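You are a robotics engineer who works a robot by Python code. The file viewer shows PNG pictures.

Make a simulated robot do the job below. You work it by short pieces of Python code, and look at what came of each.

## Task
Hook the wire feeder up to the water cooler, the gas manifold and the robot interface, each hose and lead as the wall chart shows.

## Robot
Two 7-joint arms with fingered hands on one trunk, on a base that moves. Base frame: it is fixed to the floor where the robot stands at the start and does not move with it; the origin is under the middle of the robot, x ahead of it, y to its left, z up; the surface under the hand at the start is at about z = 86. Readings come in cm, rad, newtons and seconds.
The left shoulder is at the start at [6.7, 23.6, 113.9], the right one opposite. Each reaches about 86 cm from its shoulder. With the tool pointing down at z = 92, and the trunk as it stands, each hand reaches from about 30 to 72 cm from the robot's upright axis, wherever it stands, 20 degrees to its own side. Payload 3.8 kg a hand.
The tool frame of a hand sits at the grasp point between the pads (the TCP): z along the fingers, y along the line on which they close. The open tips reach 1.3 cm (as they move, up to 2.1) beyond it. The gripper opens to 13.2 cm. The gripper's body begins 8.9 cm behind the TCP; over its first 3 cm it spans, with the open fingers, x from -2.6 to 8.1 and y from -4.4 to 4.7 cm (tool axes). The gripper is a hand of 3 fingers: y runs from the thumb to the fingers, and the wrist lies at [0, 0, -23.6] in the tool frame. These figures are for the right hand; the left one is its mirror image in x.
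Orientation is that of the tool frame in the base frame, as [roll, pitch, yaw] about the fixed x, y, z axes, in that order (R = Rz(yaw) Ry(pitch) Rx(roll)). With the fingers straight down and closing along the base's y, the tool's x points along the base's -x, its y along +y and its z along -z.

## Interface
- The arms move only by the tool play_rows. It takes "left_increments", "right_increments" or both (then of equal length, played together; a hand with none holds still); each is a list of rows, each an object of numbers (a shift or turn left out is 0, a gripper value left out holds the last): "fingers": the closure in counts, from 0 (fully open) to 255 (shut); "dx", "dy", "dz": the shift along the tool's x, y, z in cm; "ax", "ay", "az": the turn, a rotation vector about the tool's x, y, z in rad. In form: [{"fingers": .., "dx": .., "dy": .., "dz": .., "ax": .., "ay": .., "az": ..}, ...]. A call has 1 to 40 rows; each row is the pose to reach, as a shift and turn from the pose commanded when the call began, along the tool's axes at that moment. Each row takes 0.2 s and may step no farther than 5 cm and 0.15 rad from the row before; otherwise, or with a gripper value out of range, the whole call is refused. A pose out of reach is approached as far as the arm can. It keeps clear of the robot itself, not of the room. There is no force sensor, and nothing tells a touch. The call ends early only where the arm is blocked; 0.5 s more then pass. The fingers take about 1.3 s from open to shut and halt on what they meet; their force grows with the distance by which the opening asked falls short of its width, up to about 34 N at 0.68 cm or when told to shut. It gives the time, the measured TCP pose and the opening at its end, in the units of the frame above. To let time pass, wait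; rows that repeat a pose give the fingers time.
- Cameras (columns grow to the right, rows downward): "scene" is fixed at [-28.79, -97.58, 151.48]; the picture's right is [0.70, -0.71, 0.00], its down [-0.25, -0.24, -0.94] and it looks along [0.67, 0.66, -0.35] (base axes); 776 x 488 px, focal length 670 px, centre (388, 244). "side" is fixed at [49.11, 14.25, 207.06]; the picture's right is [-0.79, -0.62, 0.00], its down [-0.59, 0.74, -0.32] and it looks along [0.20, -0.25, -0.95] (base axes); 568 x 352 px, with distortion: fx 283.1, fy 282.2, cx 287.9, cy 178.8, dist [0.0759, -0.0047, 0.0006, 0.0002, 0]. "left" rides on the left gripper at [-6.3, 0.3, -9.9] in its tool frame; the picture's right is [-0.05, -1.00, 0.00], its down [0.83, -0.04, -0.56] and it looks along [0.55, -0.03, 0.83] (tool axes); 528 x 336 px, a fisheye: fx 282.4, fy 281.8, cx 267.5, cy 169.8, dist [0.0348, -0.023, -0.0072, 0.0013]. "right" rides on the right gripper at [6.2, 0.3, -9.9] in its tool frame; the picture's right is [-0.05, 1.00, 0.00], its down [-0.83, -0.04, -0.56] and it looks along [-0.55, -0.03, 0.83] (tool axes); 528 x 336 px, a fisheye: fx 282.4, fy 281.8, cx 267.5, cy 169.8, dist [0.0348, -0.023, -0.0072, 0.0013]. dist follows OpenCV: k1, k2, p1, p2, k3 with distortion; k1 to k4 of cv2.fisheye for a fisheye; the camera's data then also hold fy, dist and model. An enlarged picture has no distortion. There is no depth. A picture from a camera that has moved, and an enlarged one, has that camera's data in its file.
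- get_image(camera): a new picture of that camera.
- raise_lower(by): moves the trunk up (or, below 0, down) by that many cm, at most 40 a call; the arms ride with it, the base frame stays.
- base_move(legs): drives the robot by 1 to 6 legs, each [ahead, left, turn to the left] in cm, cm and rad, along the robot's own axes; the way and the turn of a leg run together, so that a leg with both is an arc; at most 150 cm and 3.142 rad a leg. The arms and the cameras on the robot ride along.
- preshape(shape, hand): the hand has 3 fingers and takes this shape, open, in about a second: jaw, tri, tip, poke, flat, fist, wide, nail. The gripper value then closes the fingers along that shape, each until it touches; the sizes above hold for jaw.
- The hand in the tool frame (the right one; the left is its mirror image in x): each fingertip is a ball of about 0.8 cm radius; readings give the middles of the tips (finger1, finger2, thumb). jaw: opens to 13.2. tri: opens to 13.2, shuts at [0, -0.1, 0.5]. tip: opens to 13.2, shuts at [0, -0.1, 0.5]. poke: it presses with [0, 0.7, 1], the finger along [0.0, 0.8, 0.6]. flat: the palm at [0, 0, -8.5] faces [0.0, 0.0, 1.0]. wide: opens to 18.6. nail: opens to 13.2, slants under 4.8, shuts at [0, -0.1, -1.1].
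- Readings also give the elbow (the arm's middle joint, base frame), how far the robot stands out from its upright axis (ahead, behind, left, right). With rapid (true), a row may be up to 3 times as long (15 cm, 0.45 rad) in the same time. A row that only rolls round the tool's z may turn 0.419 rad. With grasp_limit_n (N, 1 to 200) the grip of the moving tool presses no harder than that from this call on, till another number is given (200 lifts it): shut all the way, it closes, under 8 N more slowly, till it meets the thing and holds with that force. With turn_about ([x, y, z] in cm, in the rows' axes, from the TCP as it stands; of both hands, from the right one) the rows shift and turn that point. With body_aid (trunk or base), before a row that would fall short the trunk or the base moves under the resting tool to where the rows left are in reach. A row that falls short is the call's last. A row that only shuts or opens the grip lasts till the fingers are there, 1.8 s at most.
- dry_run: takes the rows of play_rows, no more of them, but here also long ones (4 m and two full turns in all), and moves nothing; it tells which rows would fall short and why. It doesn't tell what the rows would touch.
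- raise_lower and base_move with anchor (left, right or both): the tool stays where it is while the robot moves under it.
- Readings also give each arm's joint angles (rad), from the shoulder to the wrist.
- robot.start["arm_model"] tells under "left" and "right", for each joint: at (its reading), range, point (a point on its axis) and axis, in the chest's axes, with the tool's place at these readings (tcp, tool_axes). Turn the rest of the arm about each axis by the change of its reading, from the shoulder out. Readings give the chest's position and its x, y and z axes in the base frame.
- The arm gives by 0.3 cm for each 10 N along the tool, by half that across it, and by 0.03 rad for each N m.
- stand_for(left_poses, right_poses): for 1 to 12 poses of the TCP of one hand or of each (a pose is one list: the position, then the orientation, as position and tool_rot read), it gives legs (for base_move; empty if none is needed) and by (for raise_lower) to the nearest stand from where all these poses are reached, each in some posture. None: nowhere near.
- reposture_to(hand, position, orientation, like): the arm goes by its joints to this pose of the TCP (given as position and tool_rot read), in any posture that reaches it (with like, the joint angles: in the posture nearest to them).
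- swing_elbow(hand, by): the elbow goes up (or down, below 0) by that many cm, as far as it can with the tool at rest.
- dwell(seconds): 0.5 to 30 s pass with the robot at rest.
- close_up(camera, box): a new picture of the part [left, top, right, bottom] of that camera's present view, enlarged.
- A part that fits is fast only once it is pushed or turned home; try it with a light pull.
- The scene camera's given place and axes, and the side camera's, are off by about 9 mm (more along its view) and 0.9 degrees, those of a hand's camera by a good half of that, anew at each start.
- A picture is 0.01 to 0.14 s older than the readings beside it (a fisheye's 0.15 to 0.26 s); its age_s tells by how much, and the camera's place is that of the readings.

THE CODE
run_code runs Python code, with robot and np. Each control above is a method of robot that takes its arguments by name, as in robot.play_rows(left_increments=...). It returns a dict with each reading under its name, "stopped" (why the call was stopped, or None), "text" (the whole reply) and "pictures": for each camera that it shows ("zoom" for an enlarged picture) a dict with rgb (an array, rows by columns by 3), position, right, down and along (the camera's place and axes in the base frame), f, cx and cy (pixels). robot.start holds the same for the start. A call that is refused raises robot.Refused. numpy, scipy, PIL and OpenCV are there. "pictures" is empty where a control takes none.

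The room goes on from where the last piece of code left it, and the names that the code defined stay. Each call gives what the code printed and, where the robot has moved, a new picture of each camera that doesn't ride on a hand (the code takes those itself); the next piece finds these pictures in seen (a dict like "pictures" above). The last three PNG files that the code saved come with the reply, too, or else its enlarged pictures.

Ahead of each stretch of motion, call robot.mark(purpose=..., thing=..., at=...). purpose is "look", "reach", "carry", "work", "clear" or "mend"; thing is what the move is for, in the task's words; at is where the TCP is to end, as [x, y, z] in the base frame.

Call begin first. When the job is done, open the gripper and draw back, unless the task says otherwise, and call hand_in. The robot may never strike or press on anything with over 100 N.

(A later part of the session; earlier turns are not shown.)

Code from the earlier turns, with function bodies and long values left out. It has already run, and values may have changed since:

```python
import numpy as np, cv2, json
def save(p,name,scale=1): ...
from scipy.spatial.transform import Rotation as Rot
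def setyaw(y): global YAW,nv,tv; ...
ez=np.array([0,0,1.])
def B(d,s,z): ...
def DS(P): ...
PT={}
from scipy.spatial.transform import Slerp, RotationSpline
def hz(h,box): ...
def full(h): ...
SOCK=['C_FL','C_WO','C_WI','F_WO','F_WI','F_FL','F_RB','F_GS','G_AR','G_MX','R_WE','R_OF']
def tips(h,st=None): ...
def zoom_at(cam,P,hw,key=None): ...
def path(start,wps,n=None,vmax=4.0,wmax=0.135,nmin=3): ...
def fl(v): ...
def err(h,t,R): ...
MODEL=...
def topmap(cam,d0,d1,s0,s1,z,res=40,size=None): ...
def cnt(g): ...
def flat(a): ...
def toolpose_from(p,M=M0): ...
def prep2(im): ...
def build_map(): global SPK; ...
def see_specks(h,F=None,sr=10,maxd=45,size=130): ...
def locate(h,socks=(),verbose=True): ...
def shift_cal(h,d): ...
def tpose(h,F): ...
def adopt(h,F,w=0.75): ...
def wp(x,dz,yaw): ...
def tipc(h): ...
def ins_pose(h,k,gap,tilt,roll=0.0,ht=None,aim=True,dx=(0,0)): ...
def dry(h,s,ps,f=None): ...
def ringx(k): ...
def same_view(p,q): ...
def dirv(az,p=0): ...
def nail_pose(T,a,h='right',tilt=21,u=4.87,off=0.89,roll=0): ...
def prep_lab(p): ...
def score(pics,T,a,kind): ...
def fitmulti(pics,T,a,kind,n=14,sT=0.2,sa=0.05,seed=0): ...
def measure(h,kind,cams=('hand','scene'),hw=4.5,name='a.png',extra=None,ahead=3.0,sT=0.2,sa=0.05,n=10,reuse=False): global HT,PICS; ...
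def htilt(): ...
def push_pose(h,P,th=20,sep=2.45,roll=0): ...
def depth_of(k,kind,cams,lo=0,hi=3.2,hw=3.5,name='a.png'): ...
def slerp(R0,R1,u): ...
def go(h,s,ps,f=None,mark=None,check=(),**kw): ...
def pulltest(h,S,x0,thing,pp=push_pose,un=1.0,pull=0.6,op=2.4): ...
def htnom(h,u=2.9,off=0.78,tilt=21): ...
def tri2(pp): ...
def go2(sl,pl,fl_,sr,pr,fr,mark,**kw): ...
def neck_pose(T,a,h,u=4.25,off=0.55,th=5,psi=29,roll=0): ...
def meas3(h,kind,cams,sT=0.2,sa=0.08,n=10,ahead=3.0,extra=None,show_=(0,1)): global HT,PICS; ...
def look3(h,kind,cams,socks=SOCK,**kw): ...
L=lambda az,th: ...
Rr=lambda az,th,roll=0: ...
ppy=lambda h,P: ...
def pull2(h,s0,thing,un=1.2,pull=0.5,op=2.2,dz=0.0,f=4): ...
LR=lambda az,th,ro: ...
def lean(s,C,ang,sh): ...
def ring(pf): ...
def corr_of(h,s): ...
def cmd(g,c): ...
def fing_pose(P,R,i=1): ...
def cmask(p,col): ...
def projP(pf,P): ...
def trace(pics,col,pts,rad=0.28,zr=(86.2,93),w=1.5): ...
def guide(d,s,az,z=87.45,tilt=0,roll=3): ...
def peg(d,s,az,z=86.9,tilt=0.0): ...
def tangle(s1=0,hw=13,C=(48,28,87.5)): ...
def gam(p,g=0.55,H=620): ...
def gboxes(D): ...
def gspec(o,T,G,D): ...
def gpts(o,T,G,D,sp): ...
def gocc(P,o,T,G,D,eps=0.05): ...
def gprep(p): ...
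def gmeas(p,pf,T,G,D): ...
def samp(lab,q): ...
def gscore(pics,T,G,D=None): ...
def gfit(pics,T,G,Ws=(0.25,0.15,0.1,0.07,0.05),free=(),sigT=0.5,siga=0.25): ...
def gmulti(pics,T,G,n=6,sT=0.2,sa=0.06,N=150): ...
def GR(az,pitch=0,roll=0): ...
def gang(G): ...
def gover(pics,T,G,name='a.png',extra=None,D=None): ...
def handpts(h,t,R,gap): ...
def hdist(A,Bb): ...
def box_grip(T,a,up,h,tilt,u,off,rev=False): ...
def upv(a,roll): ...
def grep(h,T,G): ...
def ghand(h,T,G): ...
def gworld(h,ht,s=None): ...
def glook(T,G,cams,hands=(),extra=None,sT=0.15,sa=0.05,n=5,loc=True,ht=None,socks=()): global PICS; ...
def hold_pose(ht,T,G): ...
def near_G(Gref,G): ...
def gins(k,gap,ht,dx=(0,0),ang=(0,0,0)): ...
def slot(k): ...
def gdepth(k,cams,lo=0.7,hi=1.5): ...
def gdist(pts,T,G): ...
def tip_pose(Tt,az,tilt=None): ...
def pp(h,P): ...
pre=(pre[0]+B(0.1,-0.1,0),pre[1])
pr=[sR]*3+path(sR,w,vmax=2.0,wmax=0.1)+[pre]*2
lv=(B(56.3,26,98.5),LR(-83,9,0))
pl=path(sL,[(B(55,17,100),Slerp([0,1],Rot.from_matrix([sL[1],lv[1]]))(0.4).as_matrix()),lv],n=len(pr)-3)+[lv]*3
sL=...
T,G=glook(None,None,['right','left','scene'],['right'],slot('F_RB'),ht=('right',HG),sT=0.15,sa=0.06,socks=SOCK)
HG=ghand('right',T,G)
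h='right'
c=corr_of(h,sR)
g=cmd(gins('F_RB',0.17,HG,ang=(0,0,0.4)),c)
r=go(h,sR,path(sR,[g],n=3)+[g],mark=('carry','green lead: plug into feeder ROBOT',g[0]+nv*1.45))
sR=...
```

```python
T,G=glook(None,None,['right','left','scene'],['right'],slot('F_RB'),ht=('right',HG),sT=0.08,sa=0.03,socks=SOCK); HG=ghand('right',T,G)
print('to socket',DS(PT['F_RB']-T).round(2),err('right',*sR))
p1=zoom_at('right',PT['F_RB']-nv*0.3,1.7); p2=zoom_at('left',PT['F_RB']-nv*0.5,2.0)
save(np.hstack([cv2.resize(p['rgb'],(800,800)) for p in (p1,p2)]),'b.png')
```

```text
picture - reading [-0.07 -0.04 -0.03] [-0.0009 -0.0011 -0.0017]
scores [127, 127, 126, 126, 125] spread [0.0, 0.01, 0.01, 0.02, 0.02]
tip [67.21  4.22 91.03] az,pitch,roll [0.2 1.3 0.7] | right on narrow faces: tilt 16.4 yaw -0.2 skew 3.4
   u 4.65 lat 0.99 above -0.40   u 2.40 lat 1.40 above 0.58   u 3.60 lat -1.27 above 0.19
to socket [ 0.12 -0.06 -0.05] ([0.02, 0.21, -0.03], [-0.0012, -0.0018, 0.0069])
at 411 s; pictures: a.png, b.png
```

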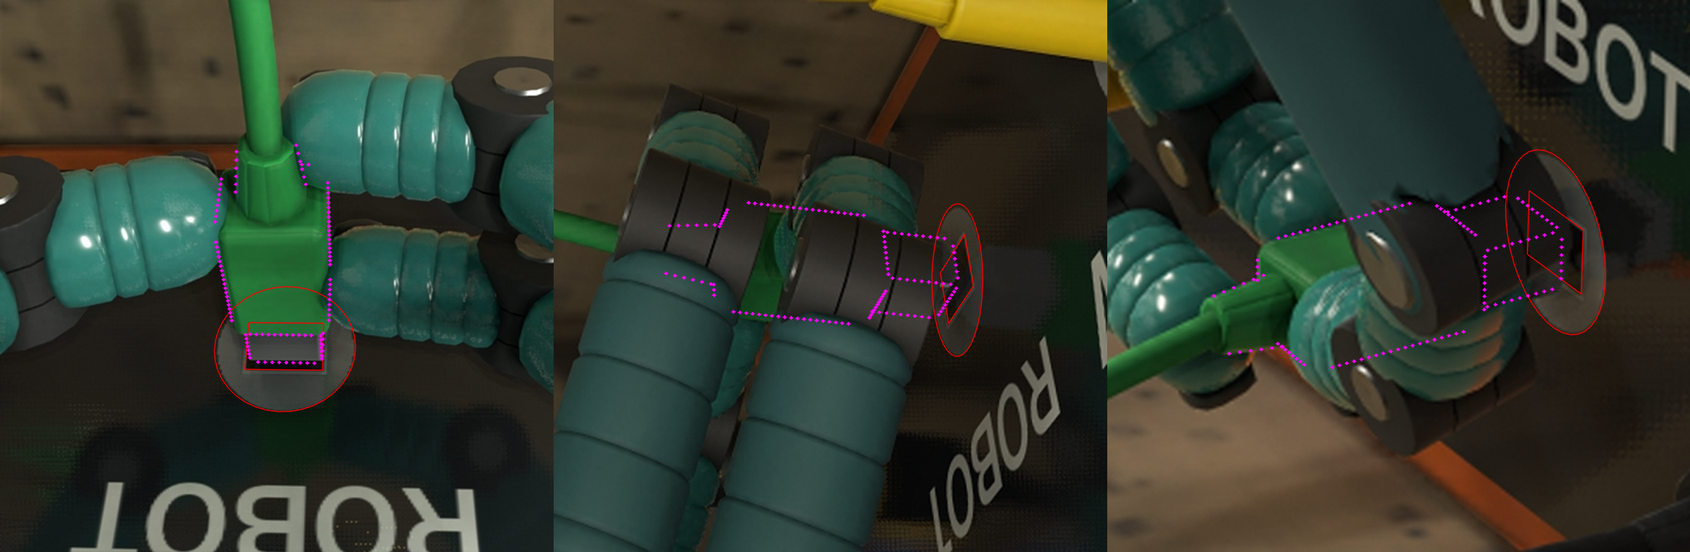

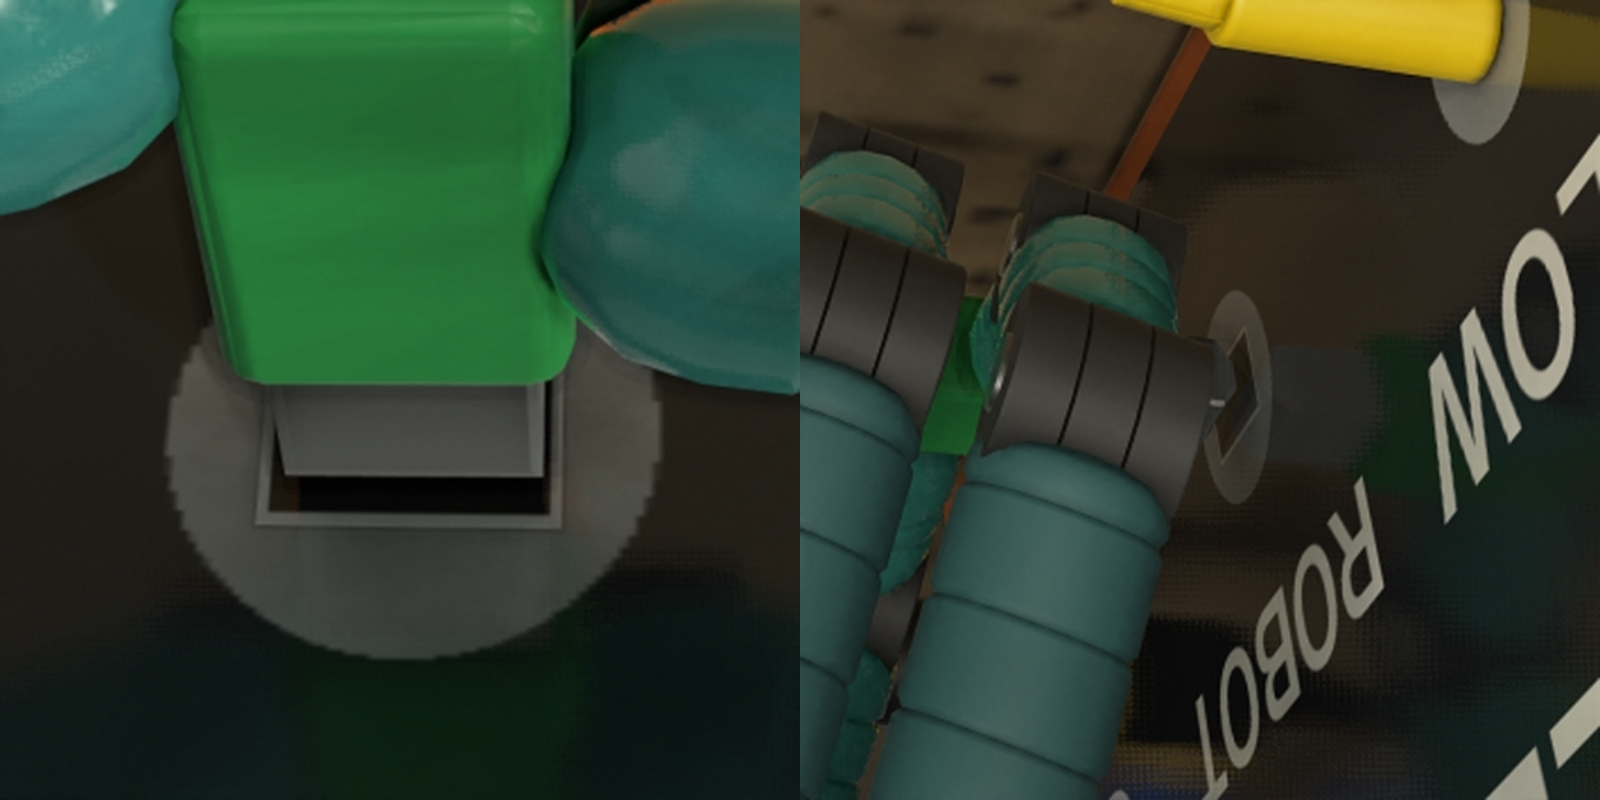

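```python
dl=-tv*0.04-ez*0.02
ps=[(sR[0]+dl+nv*x,sR[1]) for x in (0.05,0.25,0.5,0.75,0.92,0.92)]
r=go(h,sR,ps,[255]*len(ps),mark=('work','green lead: plug into feeder ROBOT'),grasp_limit_n=18)
if r: sR=ps[-1]
```

```text
t=412.2 right stopped: None DS [64.69  4.32 90.02] gap 0.67 q [ 2.56  0.27 -2.43  1.45 -0.84  0.66  2.72] elbow [ 41. -11. 132.] tips [[1.18, 0.82, -0.99], [-1.13, 1.32, -1.07], [-0.01, -1.47, -1.24]]
([-0.21, 0.22, 0.08], [0.0008, -0.0057, 0.0075])
at 412 s; pictures: scene, side
```

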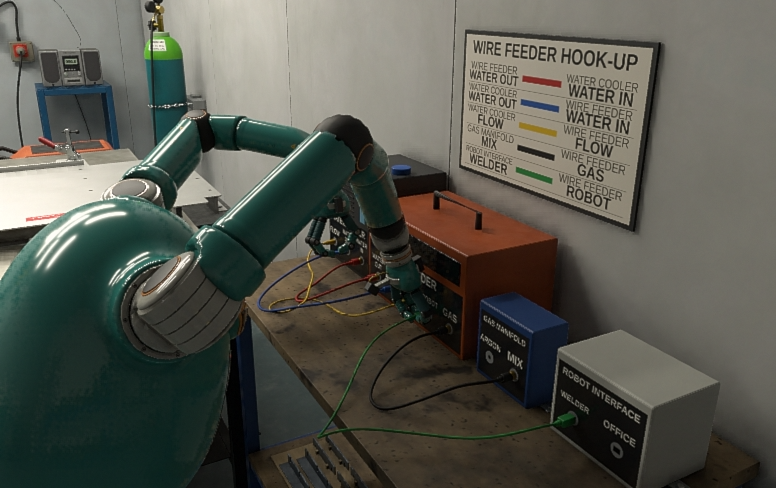

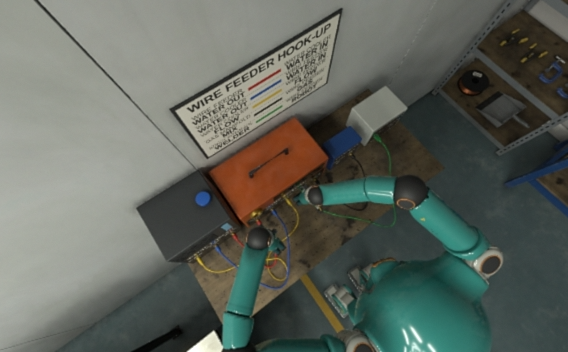

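```python
T,G=glook(None,None,['right','left','scene'],['right'],slot('F_RB'),ht=('right',HG),sT=0.12,sa=0.03,socks=SOCK)
print('to socket',DS(PT['F_RB']-T).round(2),err('right',*sR))
p1=zoom_at('right',PT['F_RB']-nv*0.3,1.7); p2=zoom_at('left',PT['F_RB']-nv*0.5,2.0)
save(np.hstack([cv2.resize(p['rgb'],(800,800)) for p in (p1,p2)]),'b.png')
```

```text
picture - reading [ 0.1  -0.04 -0.11] [-0.0006  0.0025 -0.001 ]
scores [106, 106, 104, 104, 103] spread [0.0, 0.12, 0.11, 0.14, 0.07]
tip [68.11  4.21 91.  ] az,pitch,roll [-0.4 -0.4  1.5] | right on narrow faces: tilt 18.3 yaw -0.7 skew 3.9
   u 4.79 lat 0.90 above -0.51   u 2.63 lat 1.43 above 0.29   u 3.71 lat -1.37 above 0.11
to socket [-0.78 -0.05 -0.03] ([-0.14, 0.19, 0.0], [0.0008, -0.0057, 0.0075])
at 412 s; pictures: a.png, b.png
```

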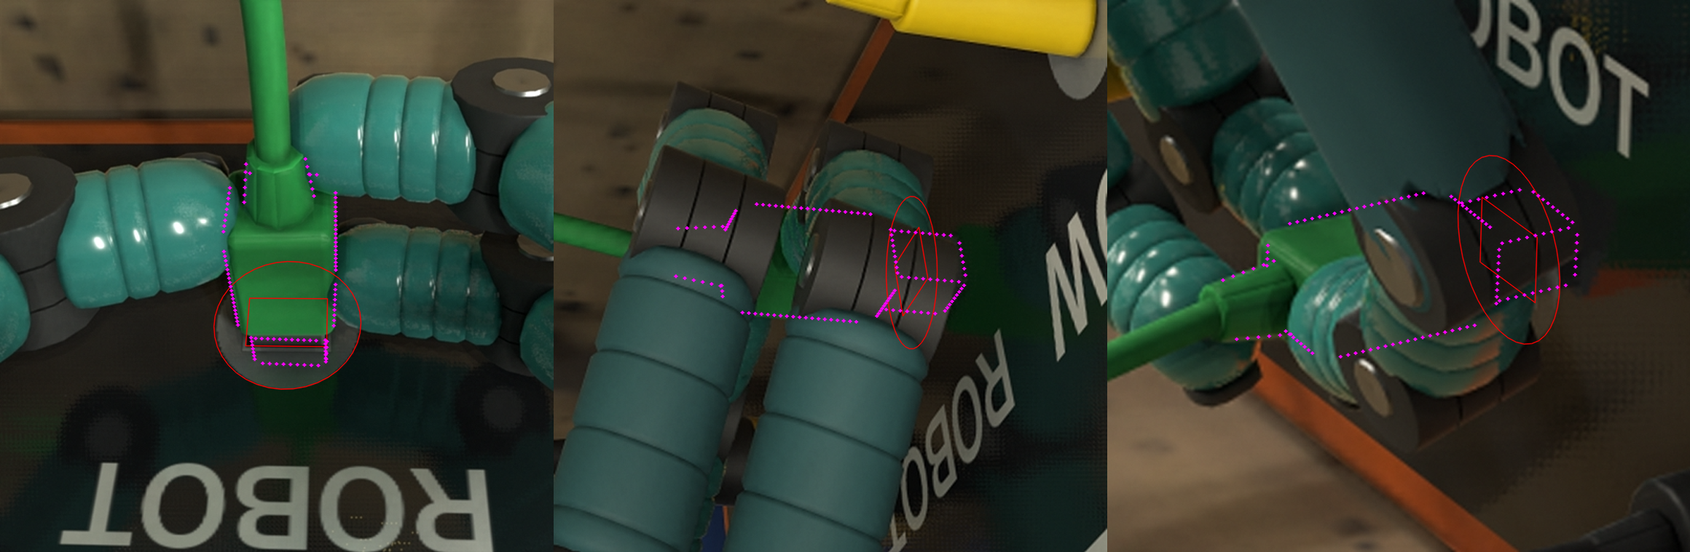

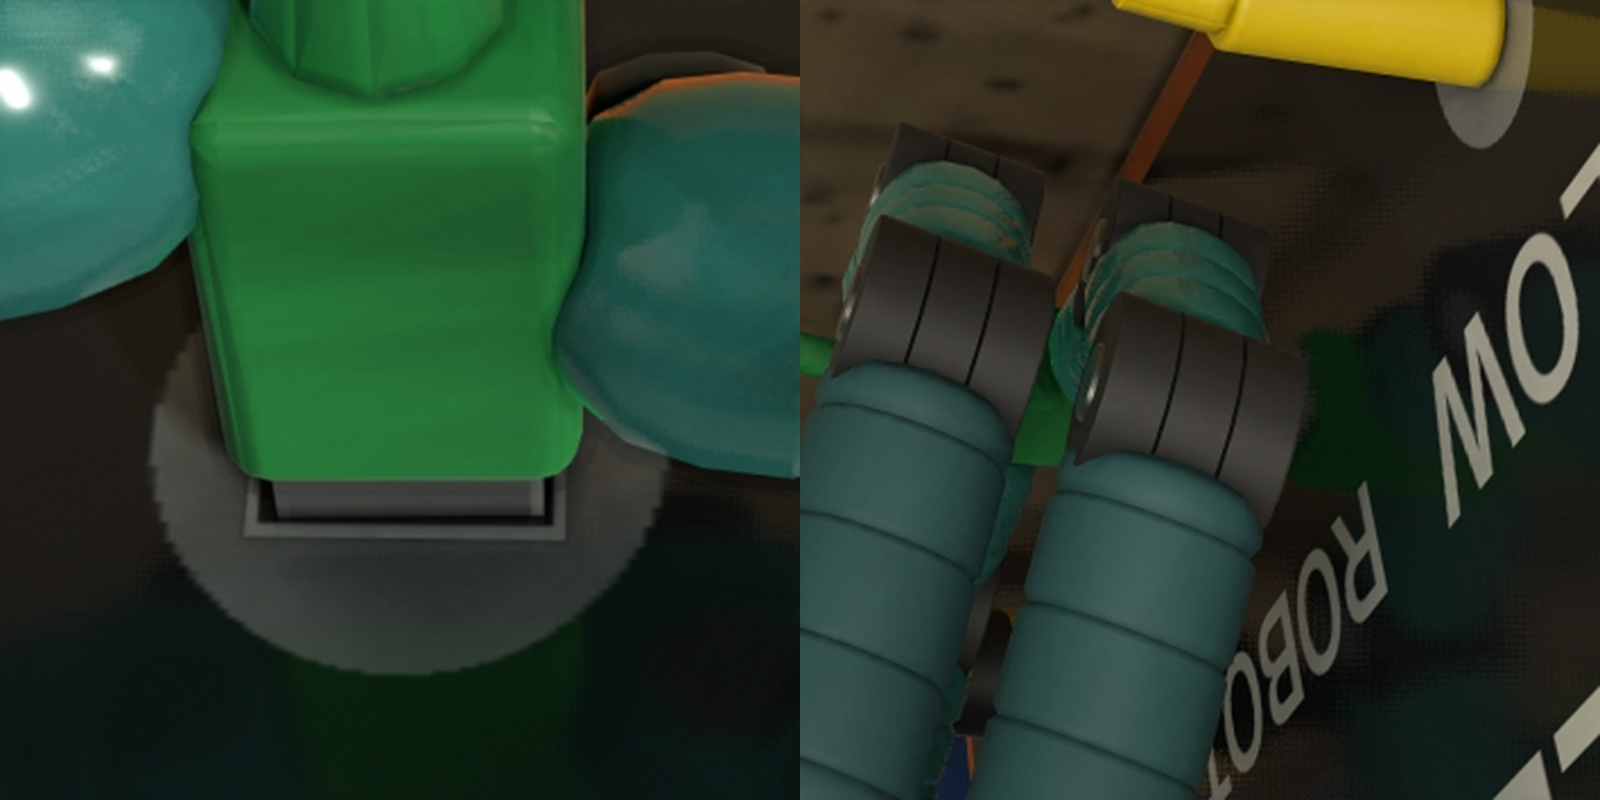

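```python
ps=[(sR[0]+nv*x-tv*0.02,sR[1]) for x in (0.1,0.35,0.65,0.95,1.15,1.25,1.25)]
r=go(h,sR,ps,[255]*len(ps),mark=('work','green lead: press plug home in feeder ROBOT'),grasp_limit_n=24)
if r: sR=ps[-1]
```

```text
t=413.7 right stopped: None DS [65.46  4.33 89.89] gap 0.66 q [ 2.54  0.27 -2.42  1.41 -0.84  0.68  2.7 ] elbow [ 42. -11. 131.] tips [[1.2, 0.73, -1.07], [-1.13, 1.32, -1.07], [-0.01, -1.47, -1.24]]
([-0.69, 0.26, -0.05], [0.0008, -0.0027, 0.0065])
at 414 s; pictures: scene, side
```

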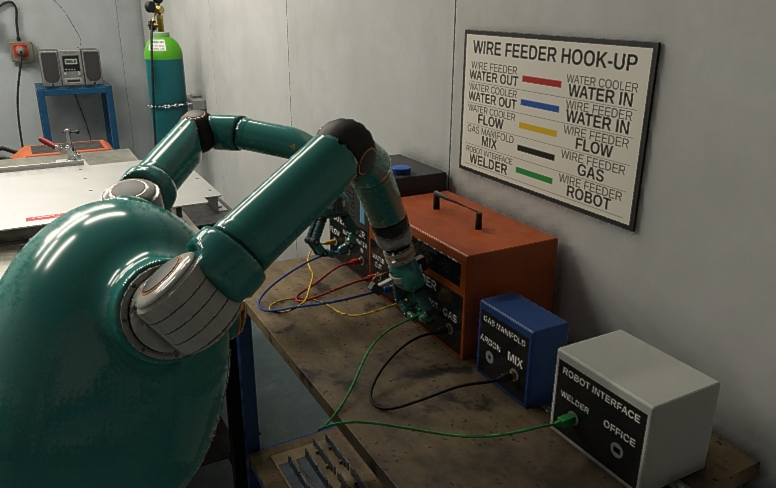

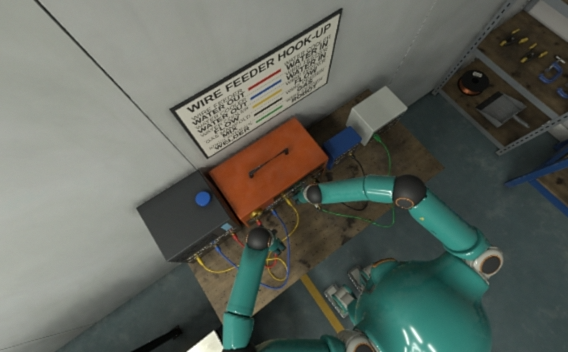

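```python
T,G=glook(None,None,['right','left','scene'],['right'],slot('F_RB'),ht=('right',HG),sT=0.15,sa=0.03,socks=SOCK)
print('to socket',DS(PT['F_RB']-T).round(2),err('right',*sR))
p1=zoom_at('right',PT['F_RB']-nv*0.6,2.2); p2=zoom_at('left',PT['F_RB']-nv*0.5,2.0)
save(np.hstack([cv2.resize(p['rgb'],(800,800)) for p in (p1,p2)]),'b.png')
```

```text
picture - reading [ 0.04 -0.07 -0.02] [-0.004  0.001 -0.001]
scores [92, 91, 90, 87, 86] spread [0.0, 0.07, 0.05, 0.09, 0.3]
tip [68.66  4.18 91.02] az,pitch,roll [-0.9  0.4  0.8] | right on narrow faces: tilt 17.4 yaw -1.2 skew 3.0
   u 4.66 lat 0.79 above -0.46   u 2.45 lat 1.44 above 0.23   u 3.51 lat -1.38 above 0.07
to socket [-1.33 -0.02 -0.05] ([-0.66, 0.21, -0.06], [0.0008, -0.0027, 0.0065])
at 414 s; pictures: a.png, b.png
```

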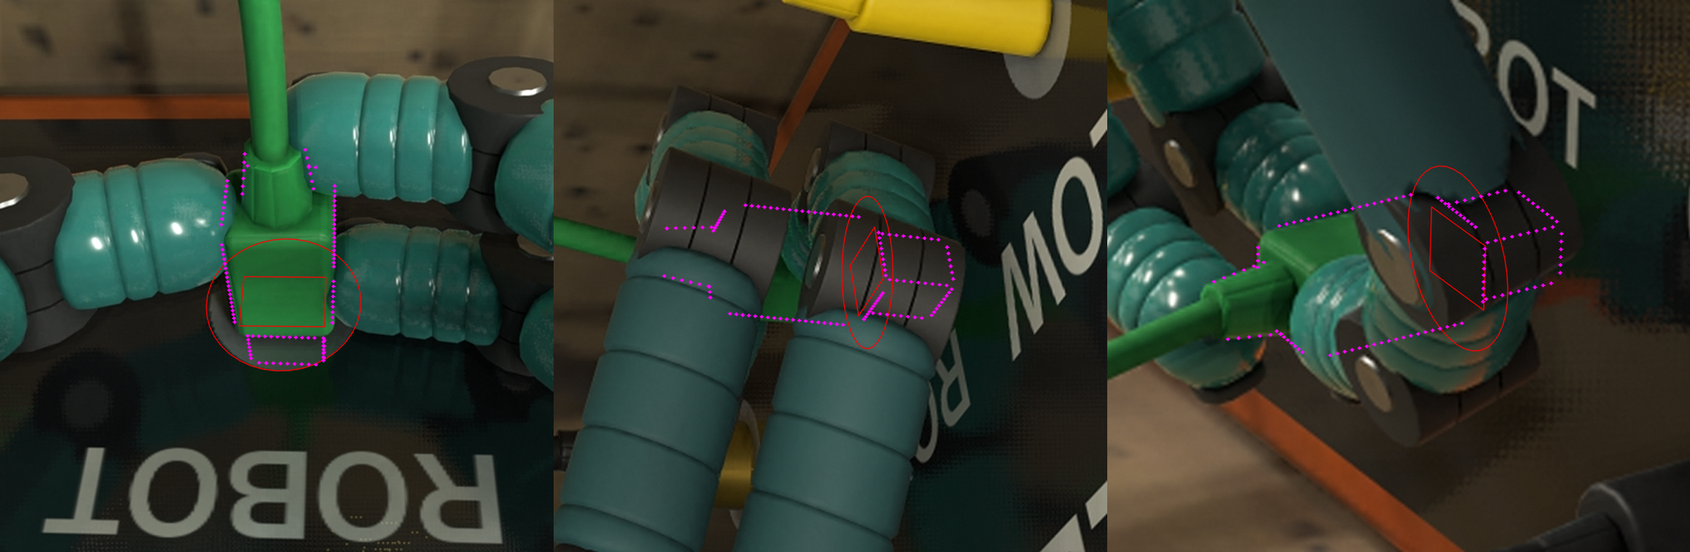

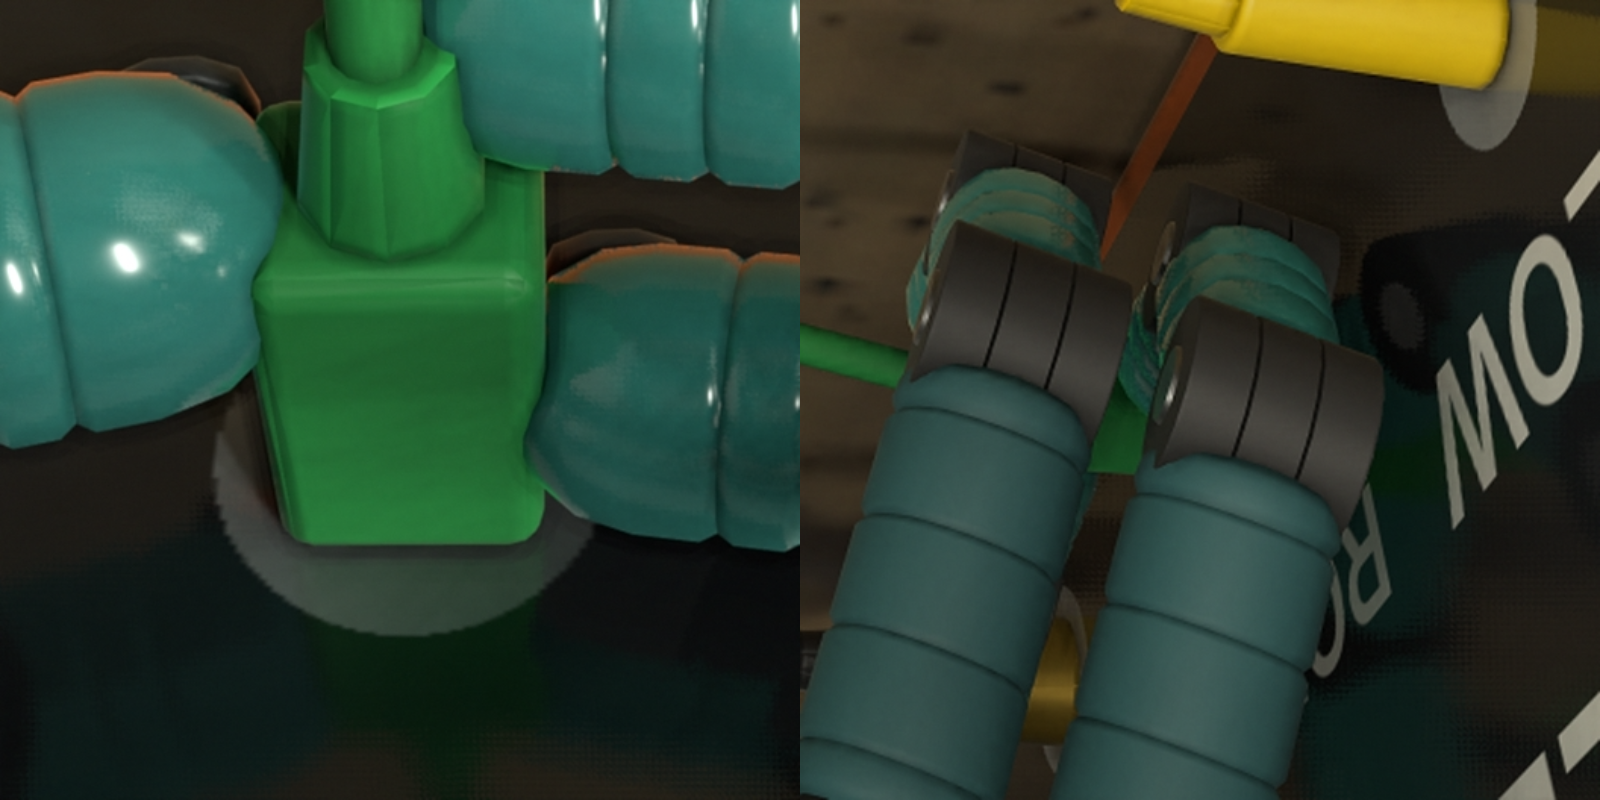

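```python
ps=[(sR[0]+nv*x,sR[1]) for x in (0.2,0.2)]
r=go(h,sR,ps); sR=ps[-1]
lag=-err(h,*sR)[0][0]; print('lag',lag)
sR=pull2(h,sR,'green lead in feeder ROBOT',un=lag,pull=0.45,op=2.3,f=4)
```

```text
t=414.2 right stopped: None DS [65.48  4.32 89.89] gap 0.66 q [ 2.54  0.28 -2.42  1.41 -0.84  0.68  2.69] elbow [ 42. -11. 131.] tips [[1.2, 0.73, -1.07], [-1.13, 1.32, -1.07], [-0.01, -1.47, -1.24]]
([-0.87, 0.24, -0.05], [0.0007, -0.0007, 0.0085])
lag 0.87
t=415.5 right stopped: None DS [65.08  4.24 90.01] gap 0.58 q [ 2.56  0.28 -2.43  1.44 -0.84  0.66  2.71] elbow [ 41. -11. 131.] tips [[1.24, 0.79, -1.07], [-1.28, 1.33, -1.03], [0.03, -1.51, -1.16]]
([0.05, 0.17, 0.07], [0.0018, -0.0057, 0.0078])
t=416.6 right stopped: None DS [64.91  4.28 89.87] gap 2.3 q [ 2.56  0.28 -2.43  1.44 -0.84  0.66  2.71] elbow [ 41. -11. 131.] tips [[1.16, 1.99, -1.1], [-1.18, 2.01, -1.14], [-0.06, -2.07, -1.22]]
([-0.11, 0.2, -0.07], [-0.0021, -0.0038, 0.0056])
at 417 s; pictures: scene, side
```

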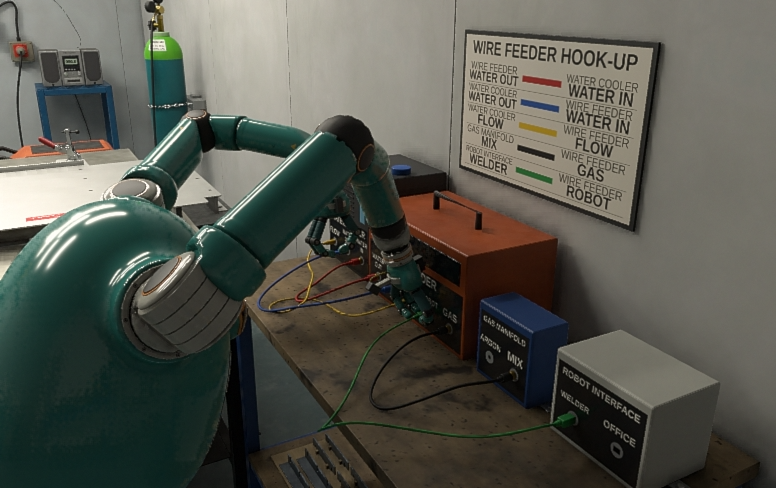

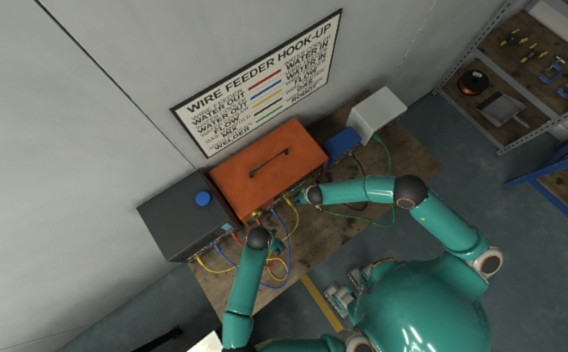

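```python
gdepth('F_RB',['right','left','scene'])
print(err(h,*sR),[DS(x-PT['F_RB']).round(2) for x in tips(h)])
```

```text
right depth 1.36 84
left depth 0.72 25
scene depth 1.30 33
depth 1.32 of 1.3
([-0.11, 0.2, -0.07], [-0.0021, -0.0038, 0.0056]) [array([-3.86,  2.13, -0.51]), array([-1.65,  2.2 ,  0.24]), array([-2.72, -1.89,  0.18])]
at 417 s; pictures: a.png
```

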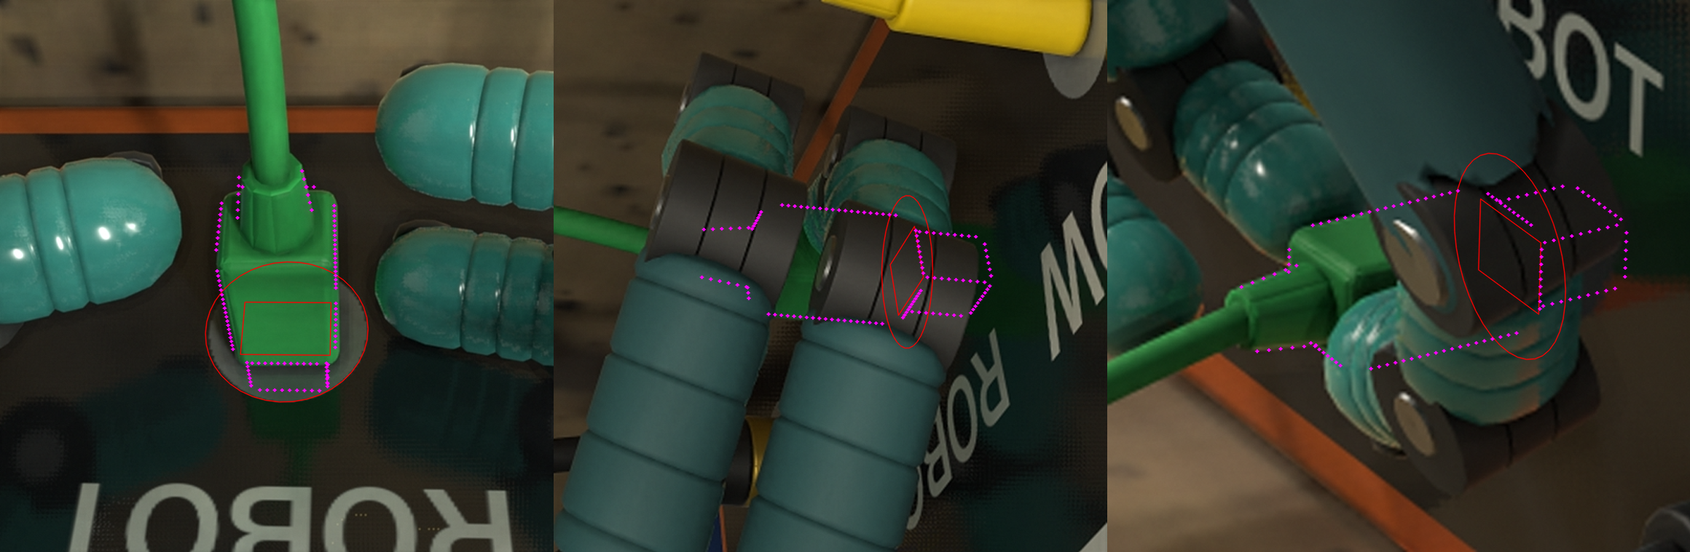

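```python
print(MODEL.keys(), MODEL.get('lead'), )
locate('left',socks=SOCK)
ims=[]
for k in ('F_FL','F_WI','F_WO'):
    try:
        p=zoom_at('left',PT[k]-nv*1.3,2.8); ims.append(cv2.resize(p['rgb'],(560,560)))
    except Exception as e: print(k,e)
save(np.hstack(ims),'b.png'); save(full('left'),'c.png',2.4)
```

```text
dict_keys(['hose', 'yel', 't']) None
located left specks 61 socks 0 inliers 59 med 0.41 corr [-0.1266, -0.1496, 0.0039, -0.0011, 0.0004, -0.0005]
at 417 s; pictures: b.png, c.png
```

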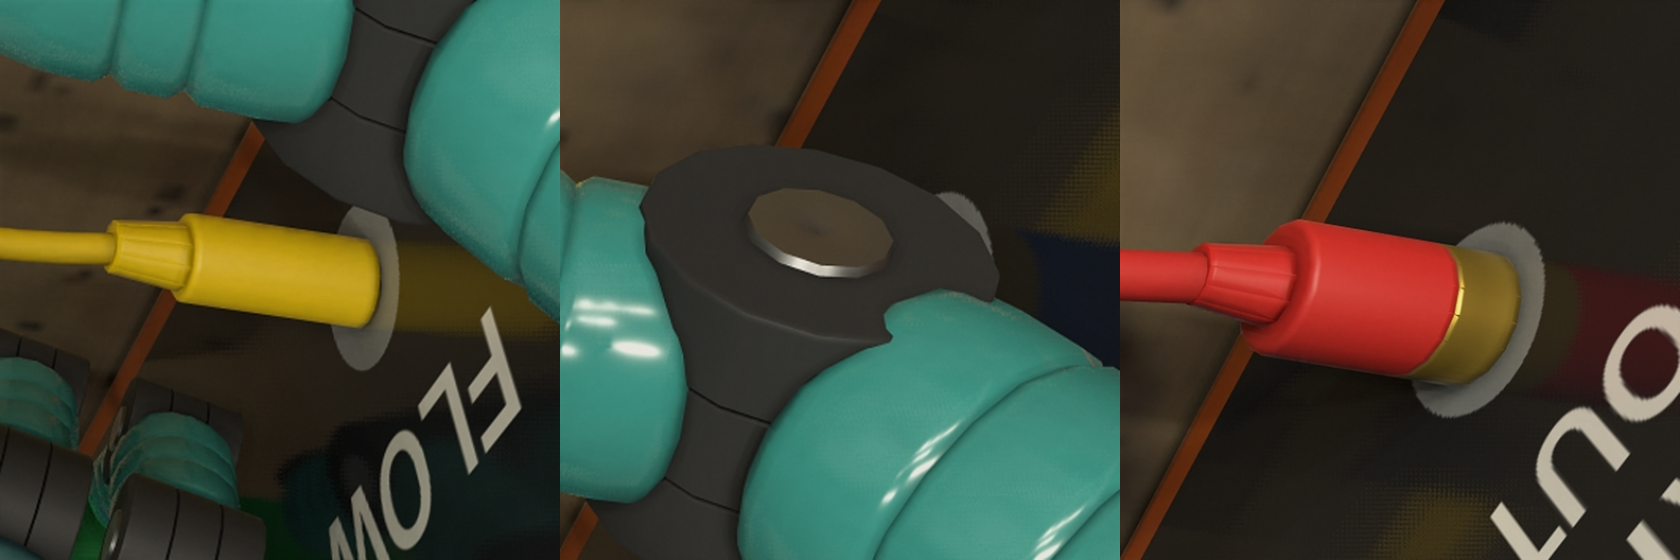

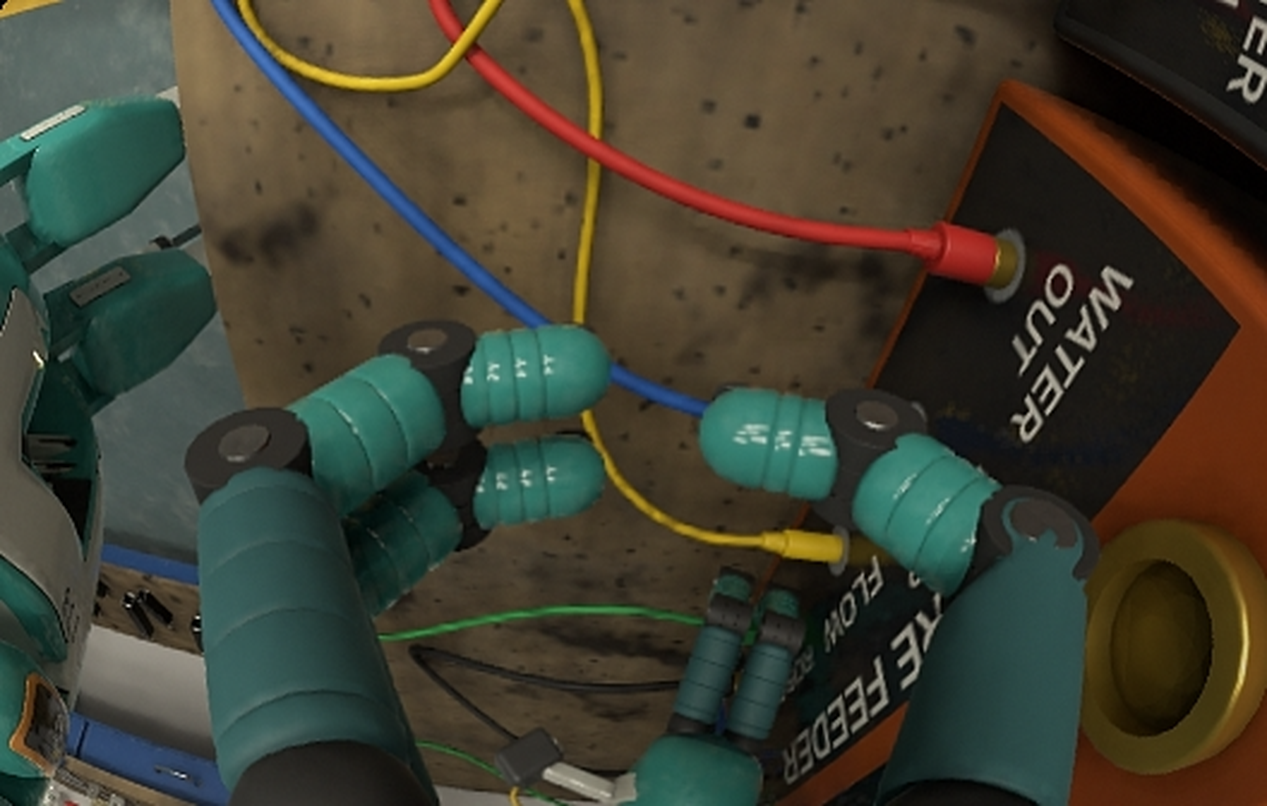

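```python
er=(B(44,-16,105),Rr(12,22,0)); el=(B(44,33,105),LR(-20,22,0))
pr=path(sR,[(sR[0]+ez*3.6-nv*1.3,sR[1]),er],vmax=3.8)
N=len(pr); pl=path(sL,[el],n=N)
fr=[cnt(2.3)]*5+list(np.linspace(cnt(2.3),0,N-5).round()); fl_=[cnt(1.55)]*4+list(np.linspace(cnt(1.55),0,N-4).round())
pr+= [er]*2; pl+=[el]*2; fr+=[0,0]; fl_+=[0,0]
print(N,[DS(p[0]).round(1).tolist() for p in pr[:7]])
print(max(Rot.from_matrix(a_[1].T@b_[1]).magnitude() for a_,b_ in zip([sL]+pl,pl)))
fr=[int(x) for x in fr]; fl_=[int(x) for x in fl_]
r=go2(sL,pl,fl_,sR,pr,fr,('clear','green lead and both hands',er[0]))
if r: sL=el; sR=er
```

```text
13 [[64.9, 4.1, 90.5], [64.3, 4.1, 92.2], [63.3, 4.0, 94.2], [61.7, 3.6, 96.2], [60.0, 2.6, 98.1], [58.0, 1.0, 99.9], [55.9, -1.1, 101.5]]
0.1149088003534534
NOT MOVED right hand would fall short: row 12, 13, 14, 15 (row 12: joint 4 at its end (1 is at the shoulder); short by 0.9 cm and 0.0 rad; another posture of the arm reaches the last pose; with body_aid the robot looks for a place from which the rows are in reach)
left fingertips at the last pose, as now bent (base frame): [[49.3, 19.1, 105.4], [51.1, 17.7, 106.2], [52.1, 21.1, 105.9]]
right fingertips at the last pose, as now bent (base frame): [[36.5, -25.4, 105.5], [38.7, -25.5, 106.4], [37.3, -29.6, 106.1]]
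at 417 s; pictures: scene, side
```

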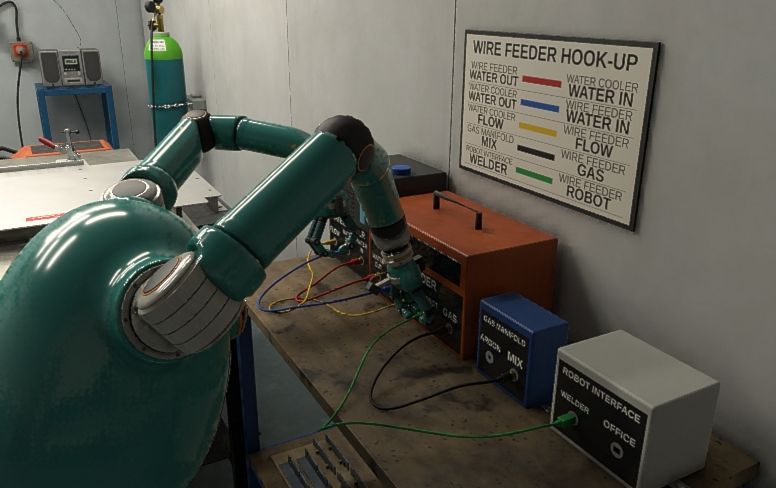

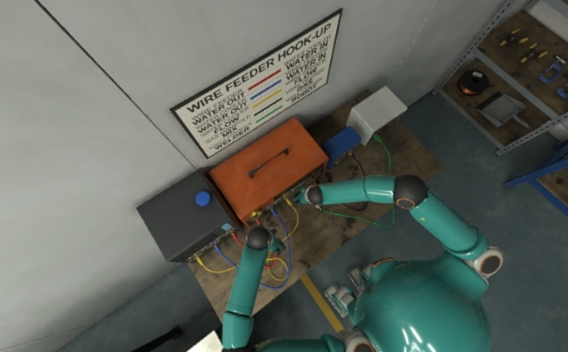

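```python
locate('left',socks=SOCK); locate('right',socks=SOCK)
ims=[]
for k,cam in (('C_FL','left'),('C_WO','left'),('C_WI','left'),('F_WO','left'),('F_WI','left'),('F_FL','left'),('F_RB','right'),('F_GS','right'),('G_MX','right'),('R_WE','right')):
    try:
        p=zoom_at(cam,PT[k]-nv*0.8+ez*1.0,4.6); im=cv2.resize(p['rgb'],(340,340))[::-1,::-1].copy(); cv2.putText(im,k,(5,330),0,0.6,(255,255,255),2); ims.append(im)
    except Exception as e: print(k,e); ims.append(np.zeros((340,340,3),np.uint8))
save(np.vstack([np.hstack(ims[:5]),np.hstack(ims[5:])]),'a.png')
save(topmap('side',74,30,60,-50,87.5,res=14),'b.png')
save(hz('scene',[440,15,680,240]),'c.png',1.5)
```

```text
located left specks 61 socks 0 inliers 59 med 0.41 corr [-0.1228, -0.1489, 0.004, -0.0011, 0.0002, -0.0005]
located right specks 33 socks 0 inliers 31 med 0.71 corr [-0.0034, 0.1105, 0.1129, -0.0006, -0.0015, -0.0001]
C_FL -107 is not a number from 0 to 336
C_WO -52 is not a number from 0 to 336
G_MX -3 is not a number from 0 to 528
R_WE -46 is not a number from 0 to 528
at 417 s; pictures: a.png, b.png, c.png
```

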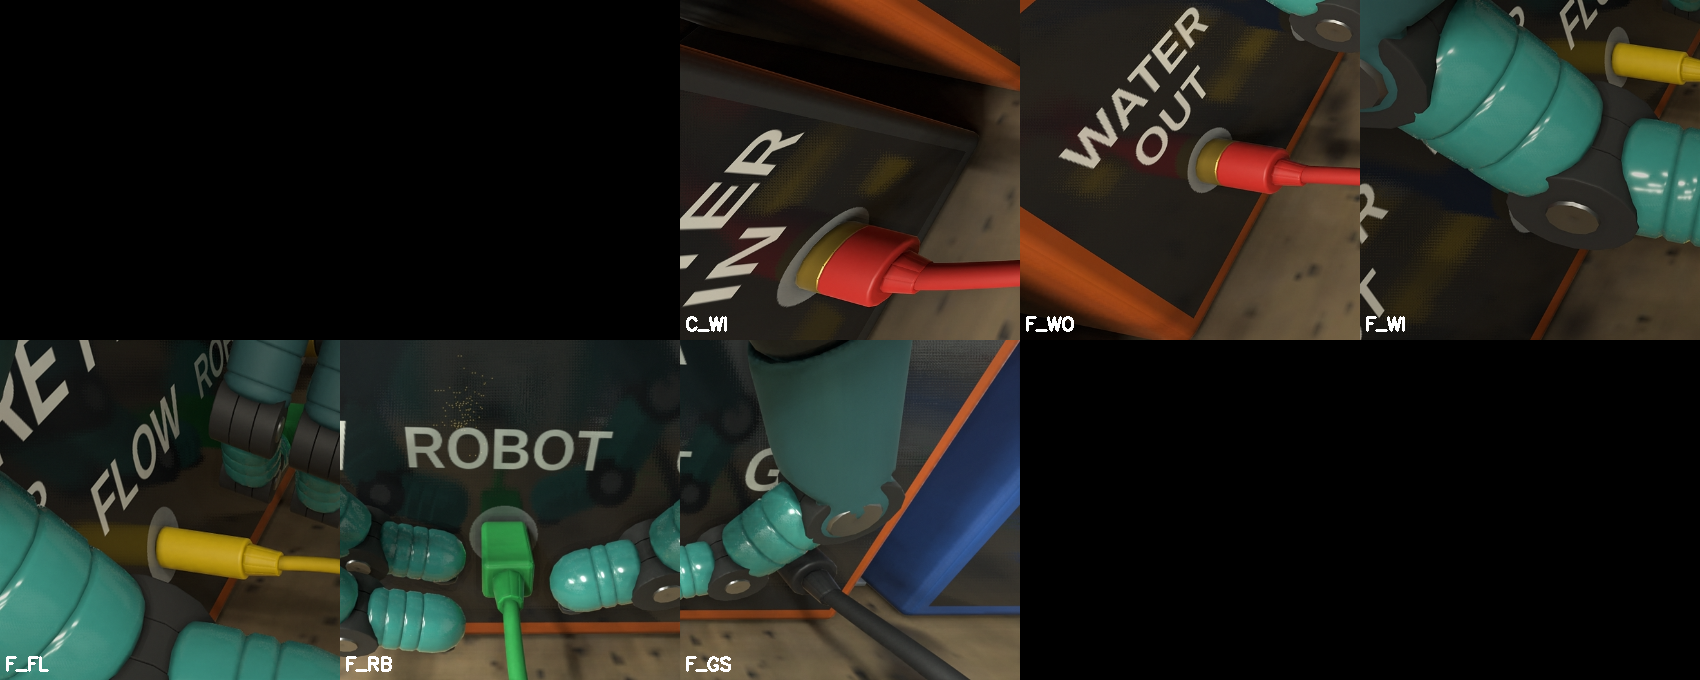

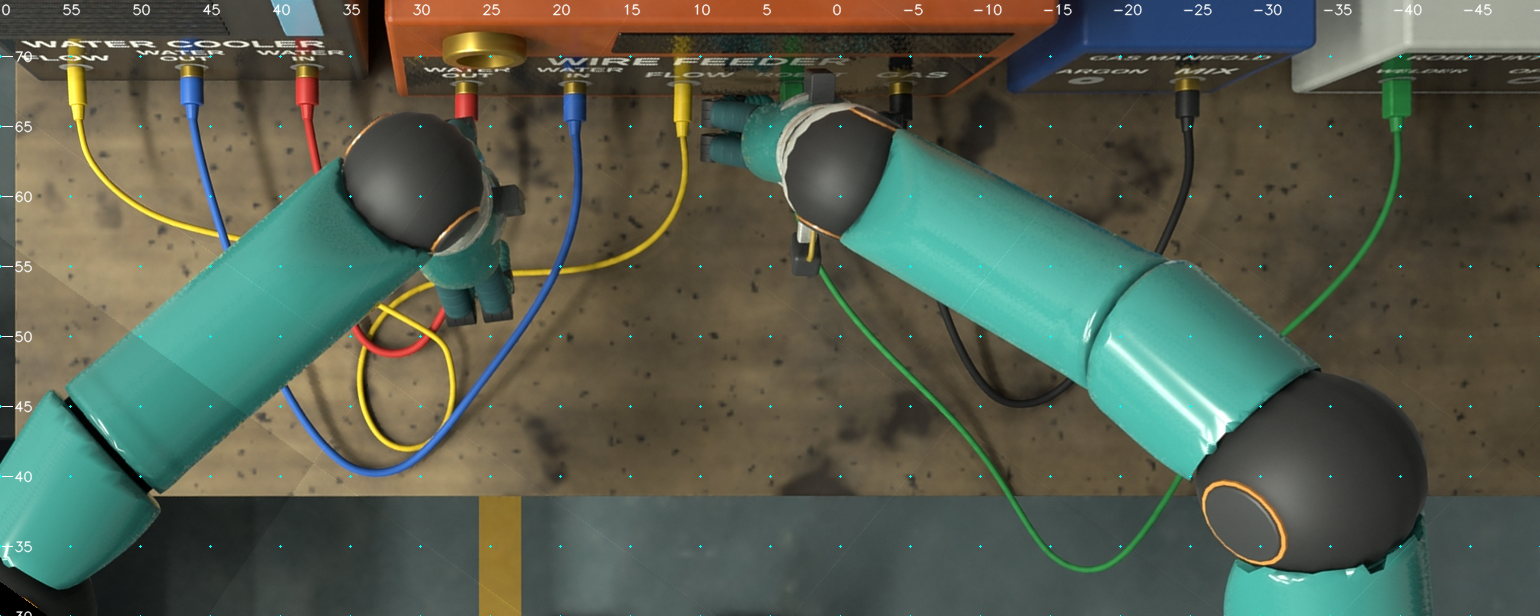

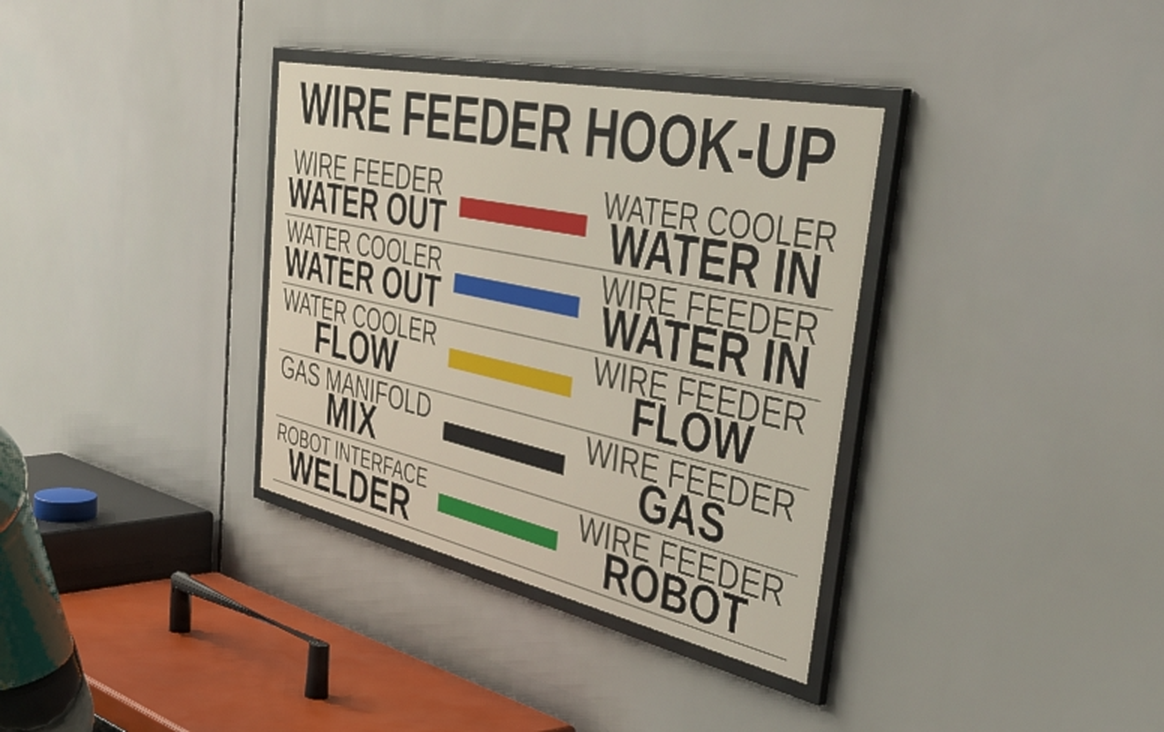

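```python
er=(B(47,-19,104),Rr(12,12,0)); el=(B(45,35,104),LR(-20,14,0))
pr=path(sR,[(sR[0]+ez*3.6-nv*1.3,sR[1]),er],vmax=3.8)
N=len(pr); pl=path(sL,[el],n=N)
fr=[cnt(2.3)]*5+list(np.linspace(cnt(2.3),0,N-5).round()); fl_=[cnt(1.55)]*4+list(np.linspace(cnt(1.55),0,N-4).round())
pr+= [er]*2; pl+=[el]*2; fr+=[0,0]; fl_+=[0,0]
fr=[int(x) for x in fr]; fl_=[int(x) for x in fl_]
print(N,[DS(p[0]).round(1).tolist() for p in pr[:7]])
r=go2(sL,pl,fl_,sR,pr,fr,('clear','green lead and both hands',er[0]))
if r: sL=el; sR=er
```

```text
13 [[64.9, 4.1, 90.5], [64.3, 4.1, 92.2], [63.3, 4.0, 94.1], [61.9, 3.5, 96.0], [60.3, 2.3, 97.8], [58.6, 0.5, 99.5], [56.8, -1.9, 100.9]]
t=419.9 left stopped: None DS [ 45.3   35.   103.79] gap 13.22 q [ 2.15  2.   -1.49  2.35 -1.26  1.41  2.03] elbow [ 17.  56. 124.] tips [[-1.12, 7.41, 0.52], [1.19, 7.46, 0.6], [0.0, -7.65, 0.43]]
([0.3, 0.0, -0.21], [0.0005, -0.003, -0.0005])
t=419.9 right stopped: None DS [ 46.93 -18.98 104.02] gap 13.16 q [ 2.67  1.52 -2.    2.34 -1.25  1.24  2.57] elbow [ 28. -46. 132.] tips [[1.17, 7.38, 0.47], [-1.19, 7.45, 0.43], [0.0, -7.54, 0.42]]
([-0.07, 0.02, 0.02], [-0.0048, -0.0037, 0.0049])
at 420 s; pictures: scene, side
```

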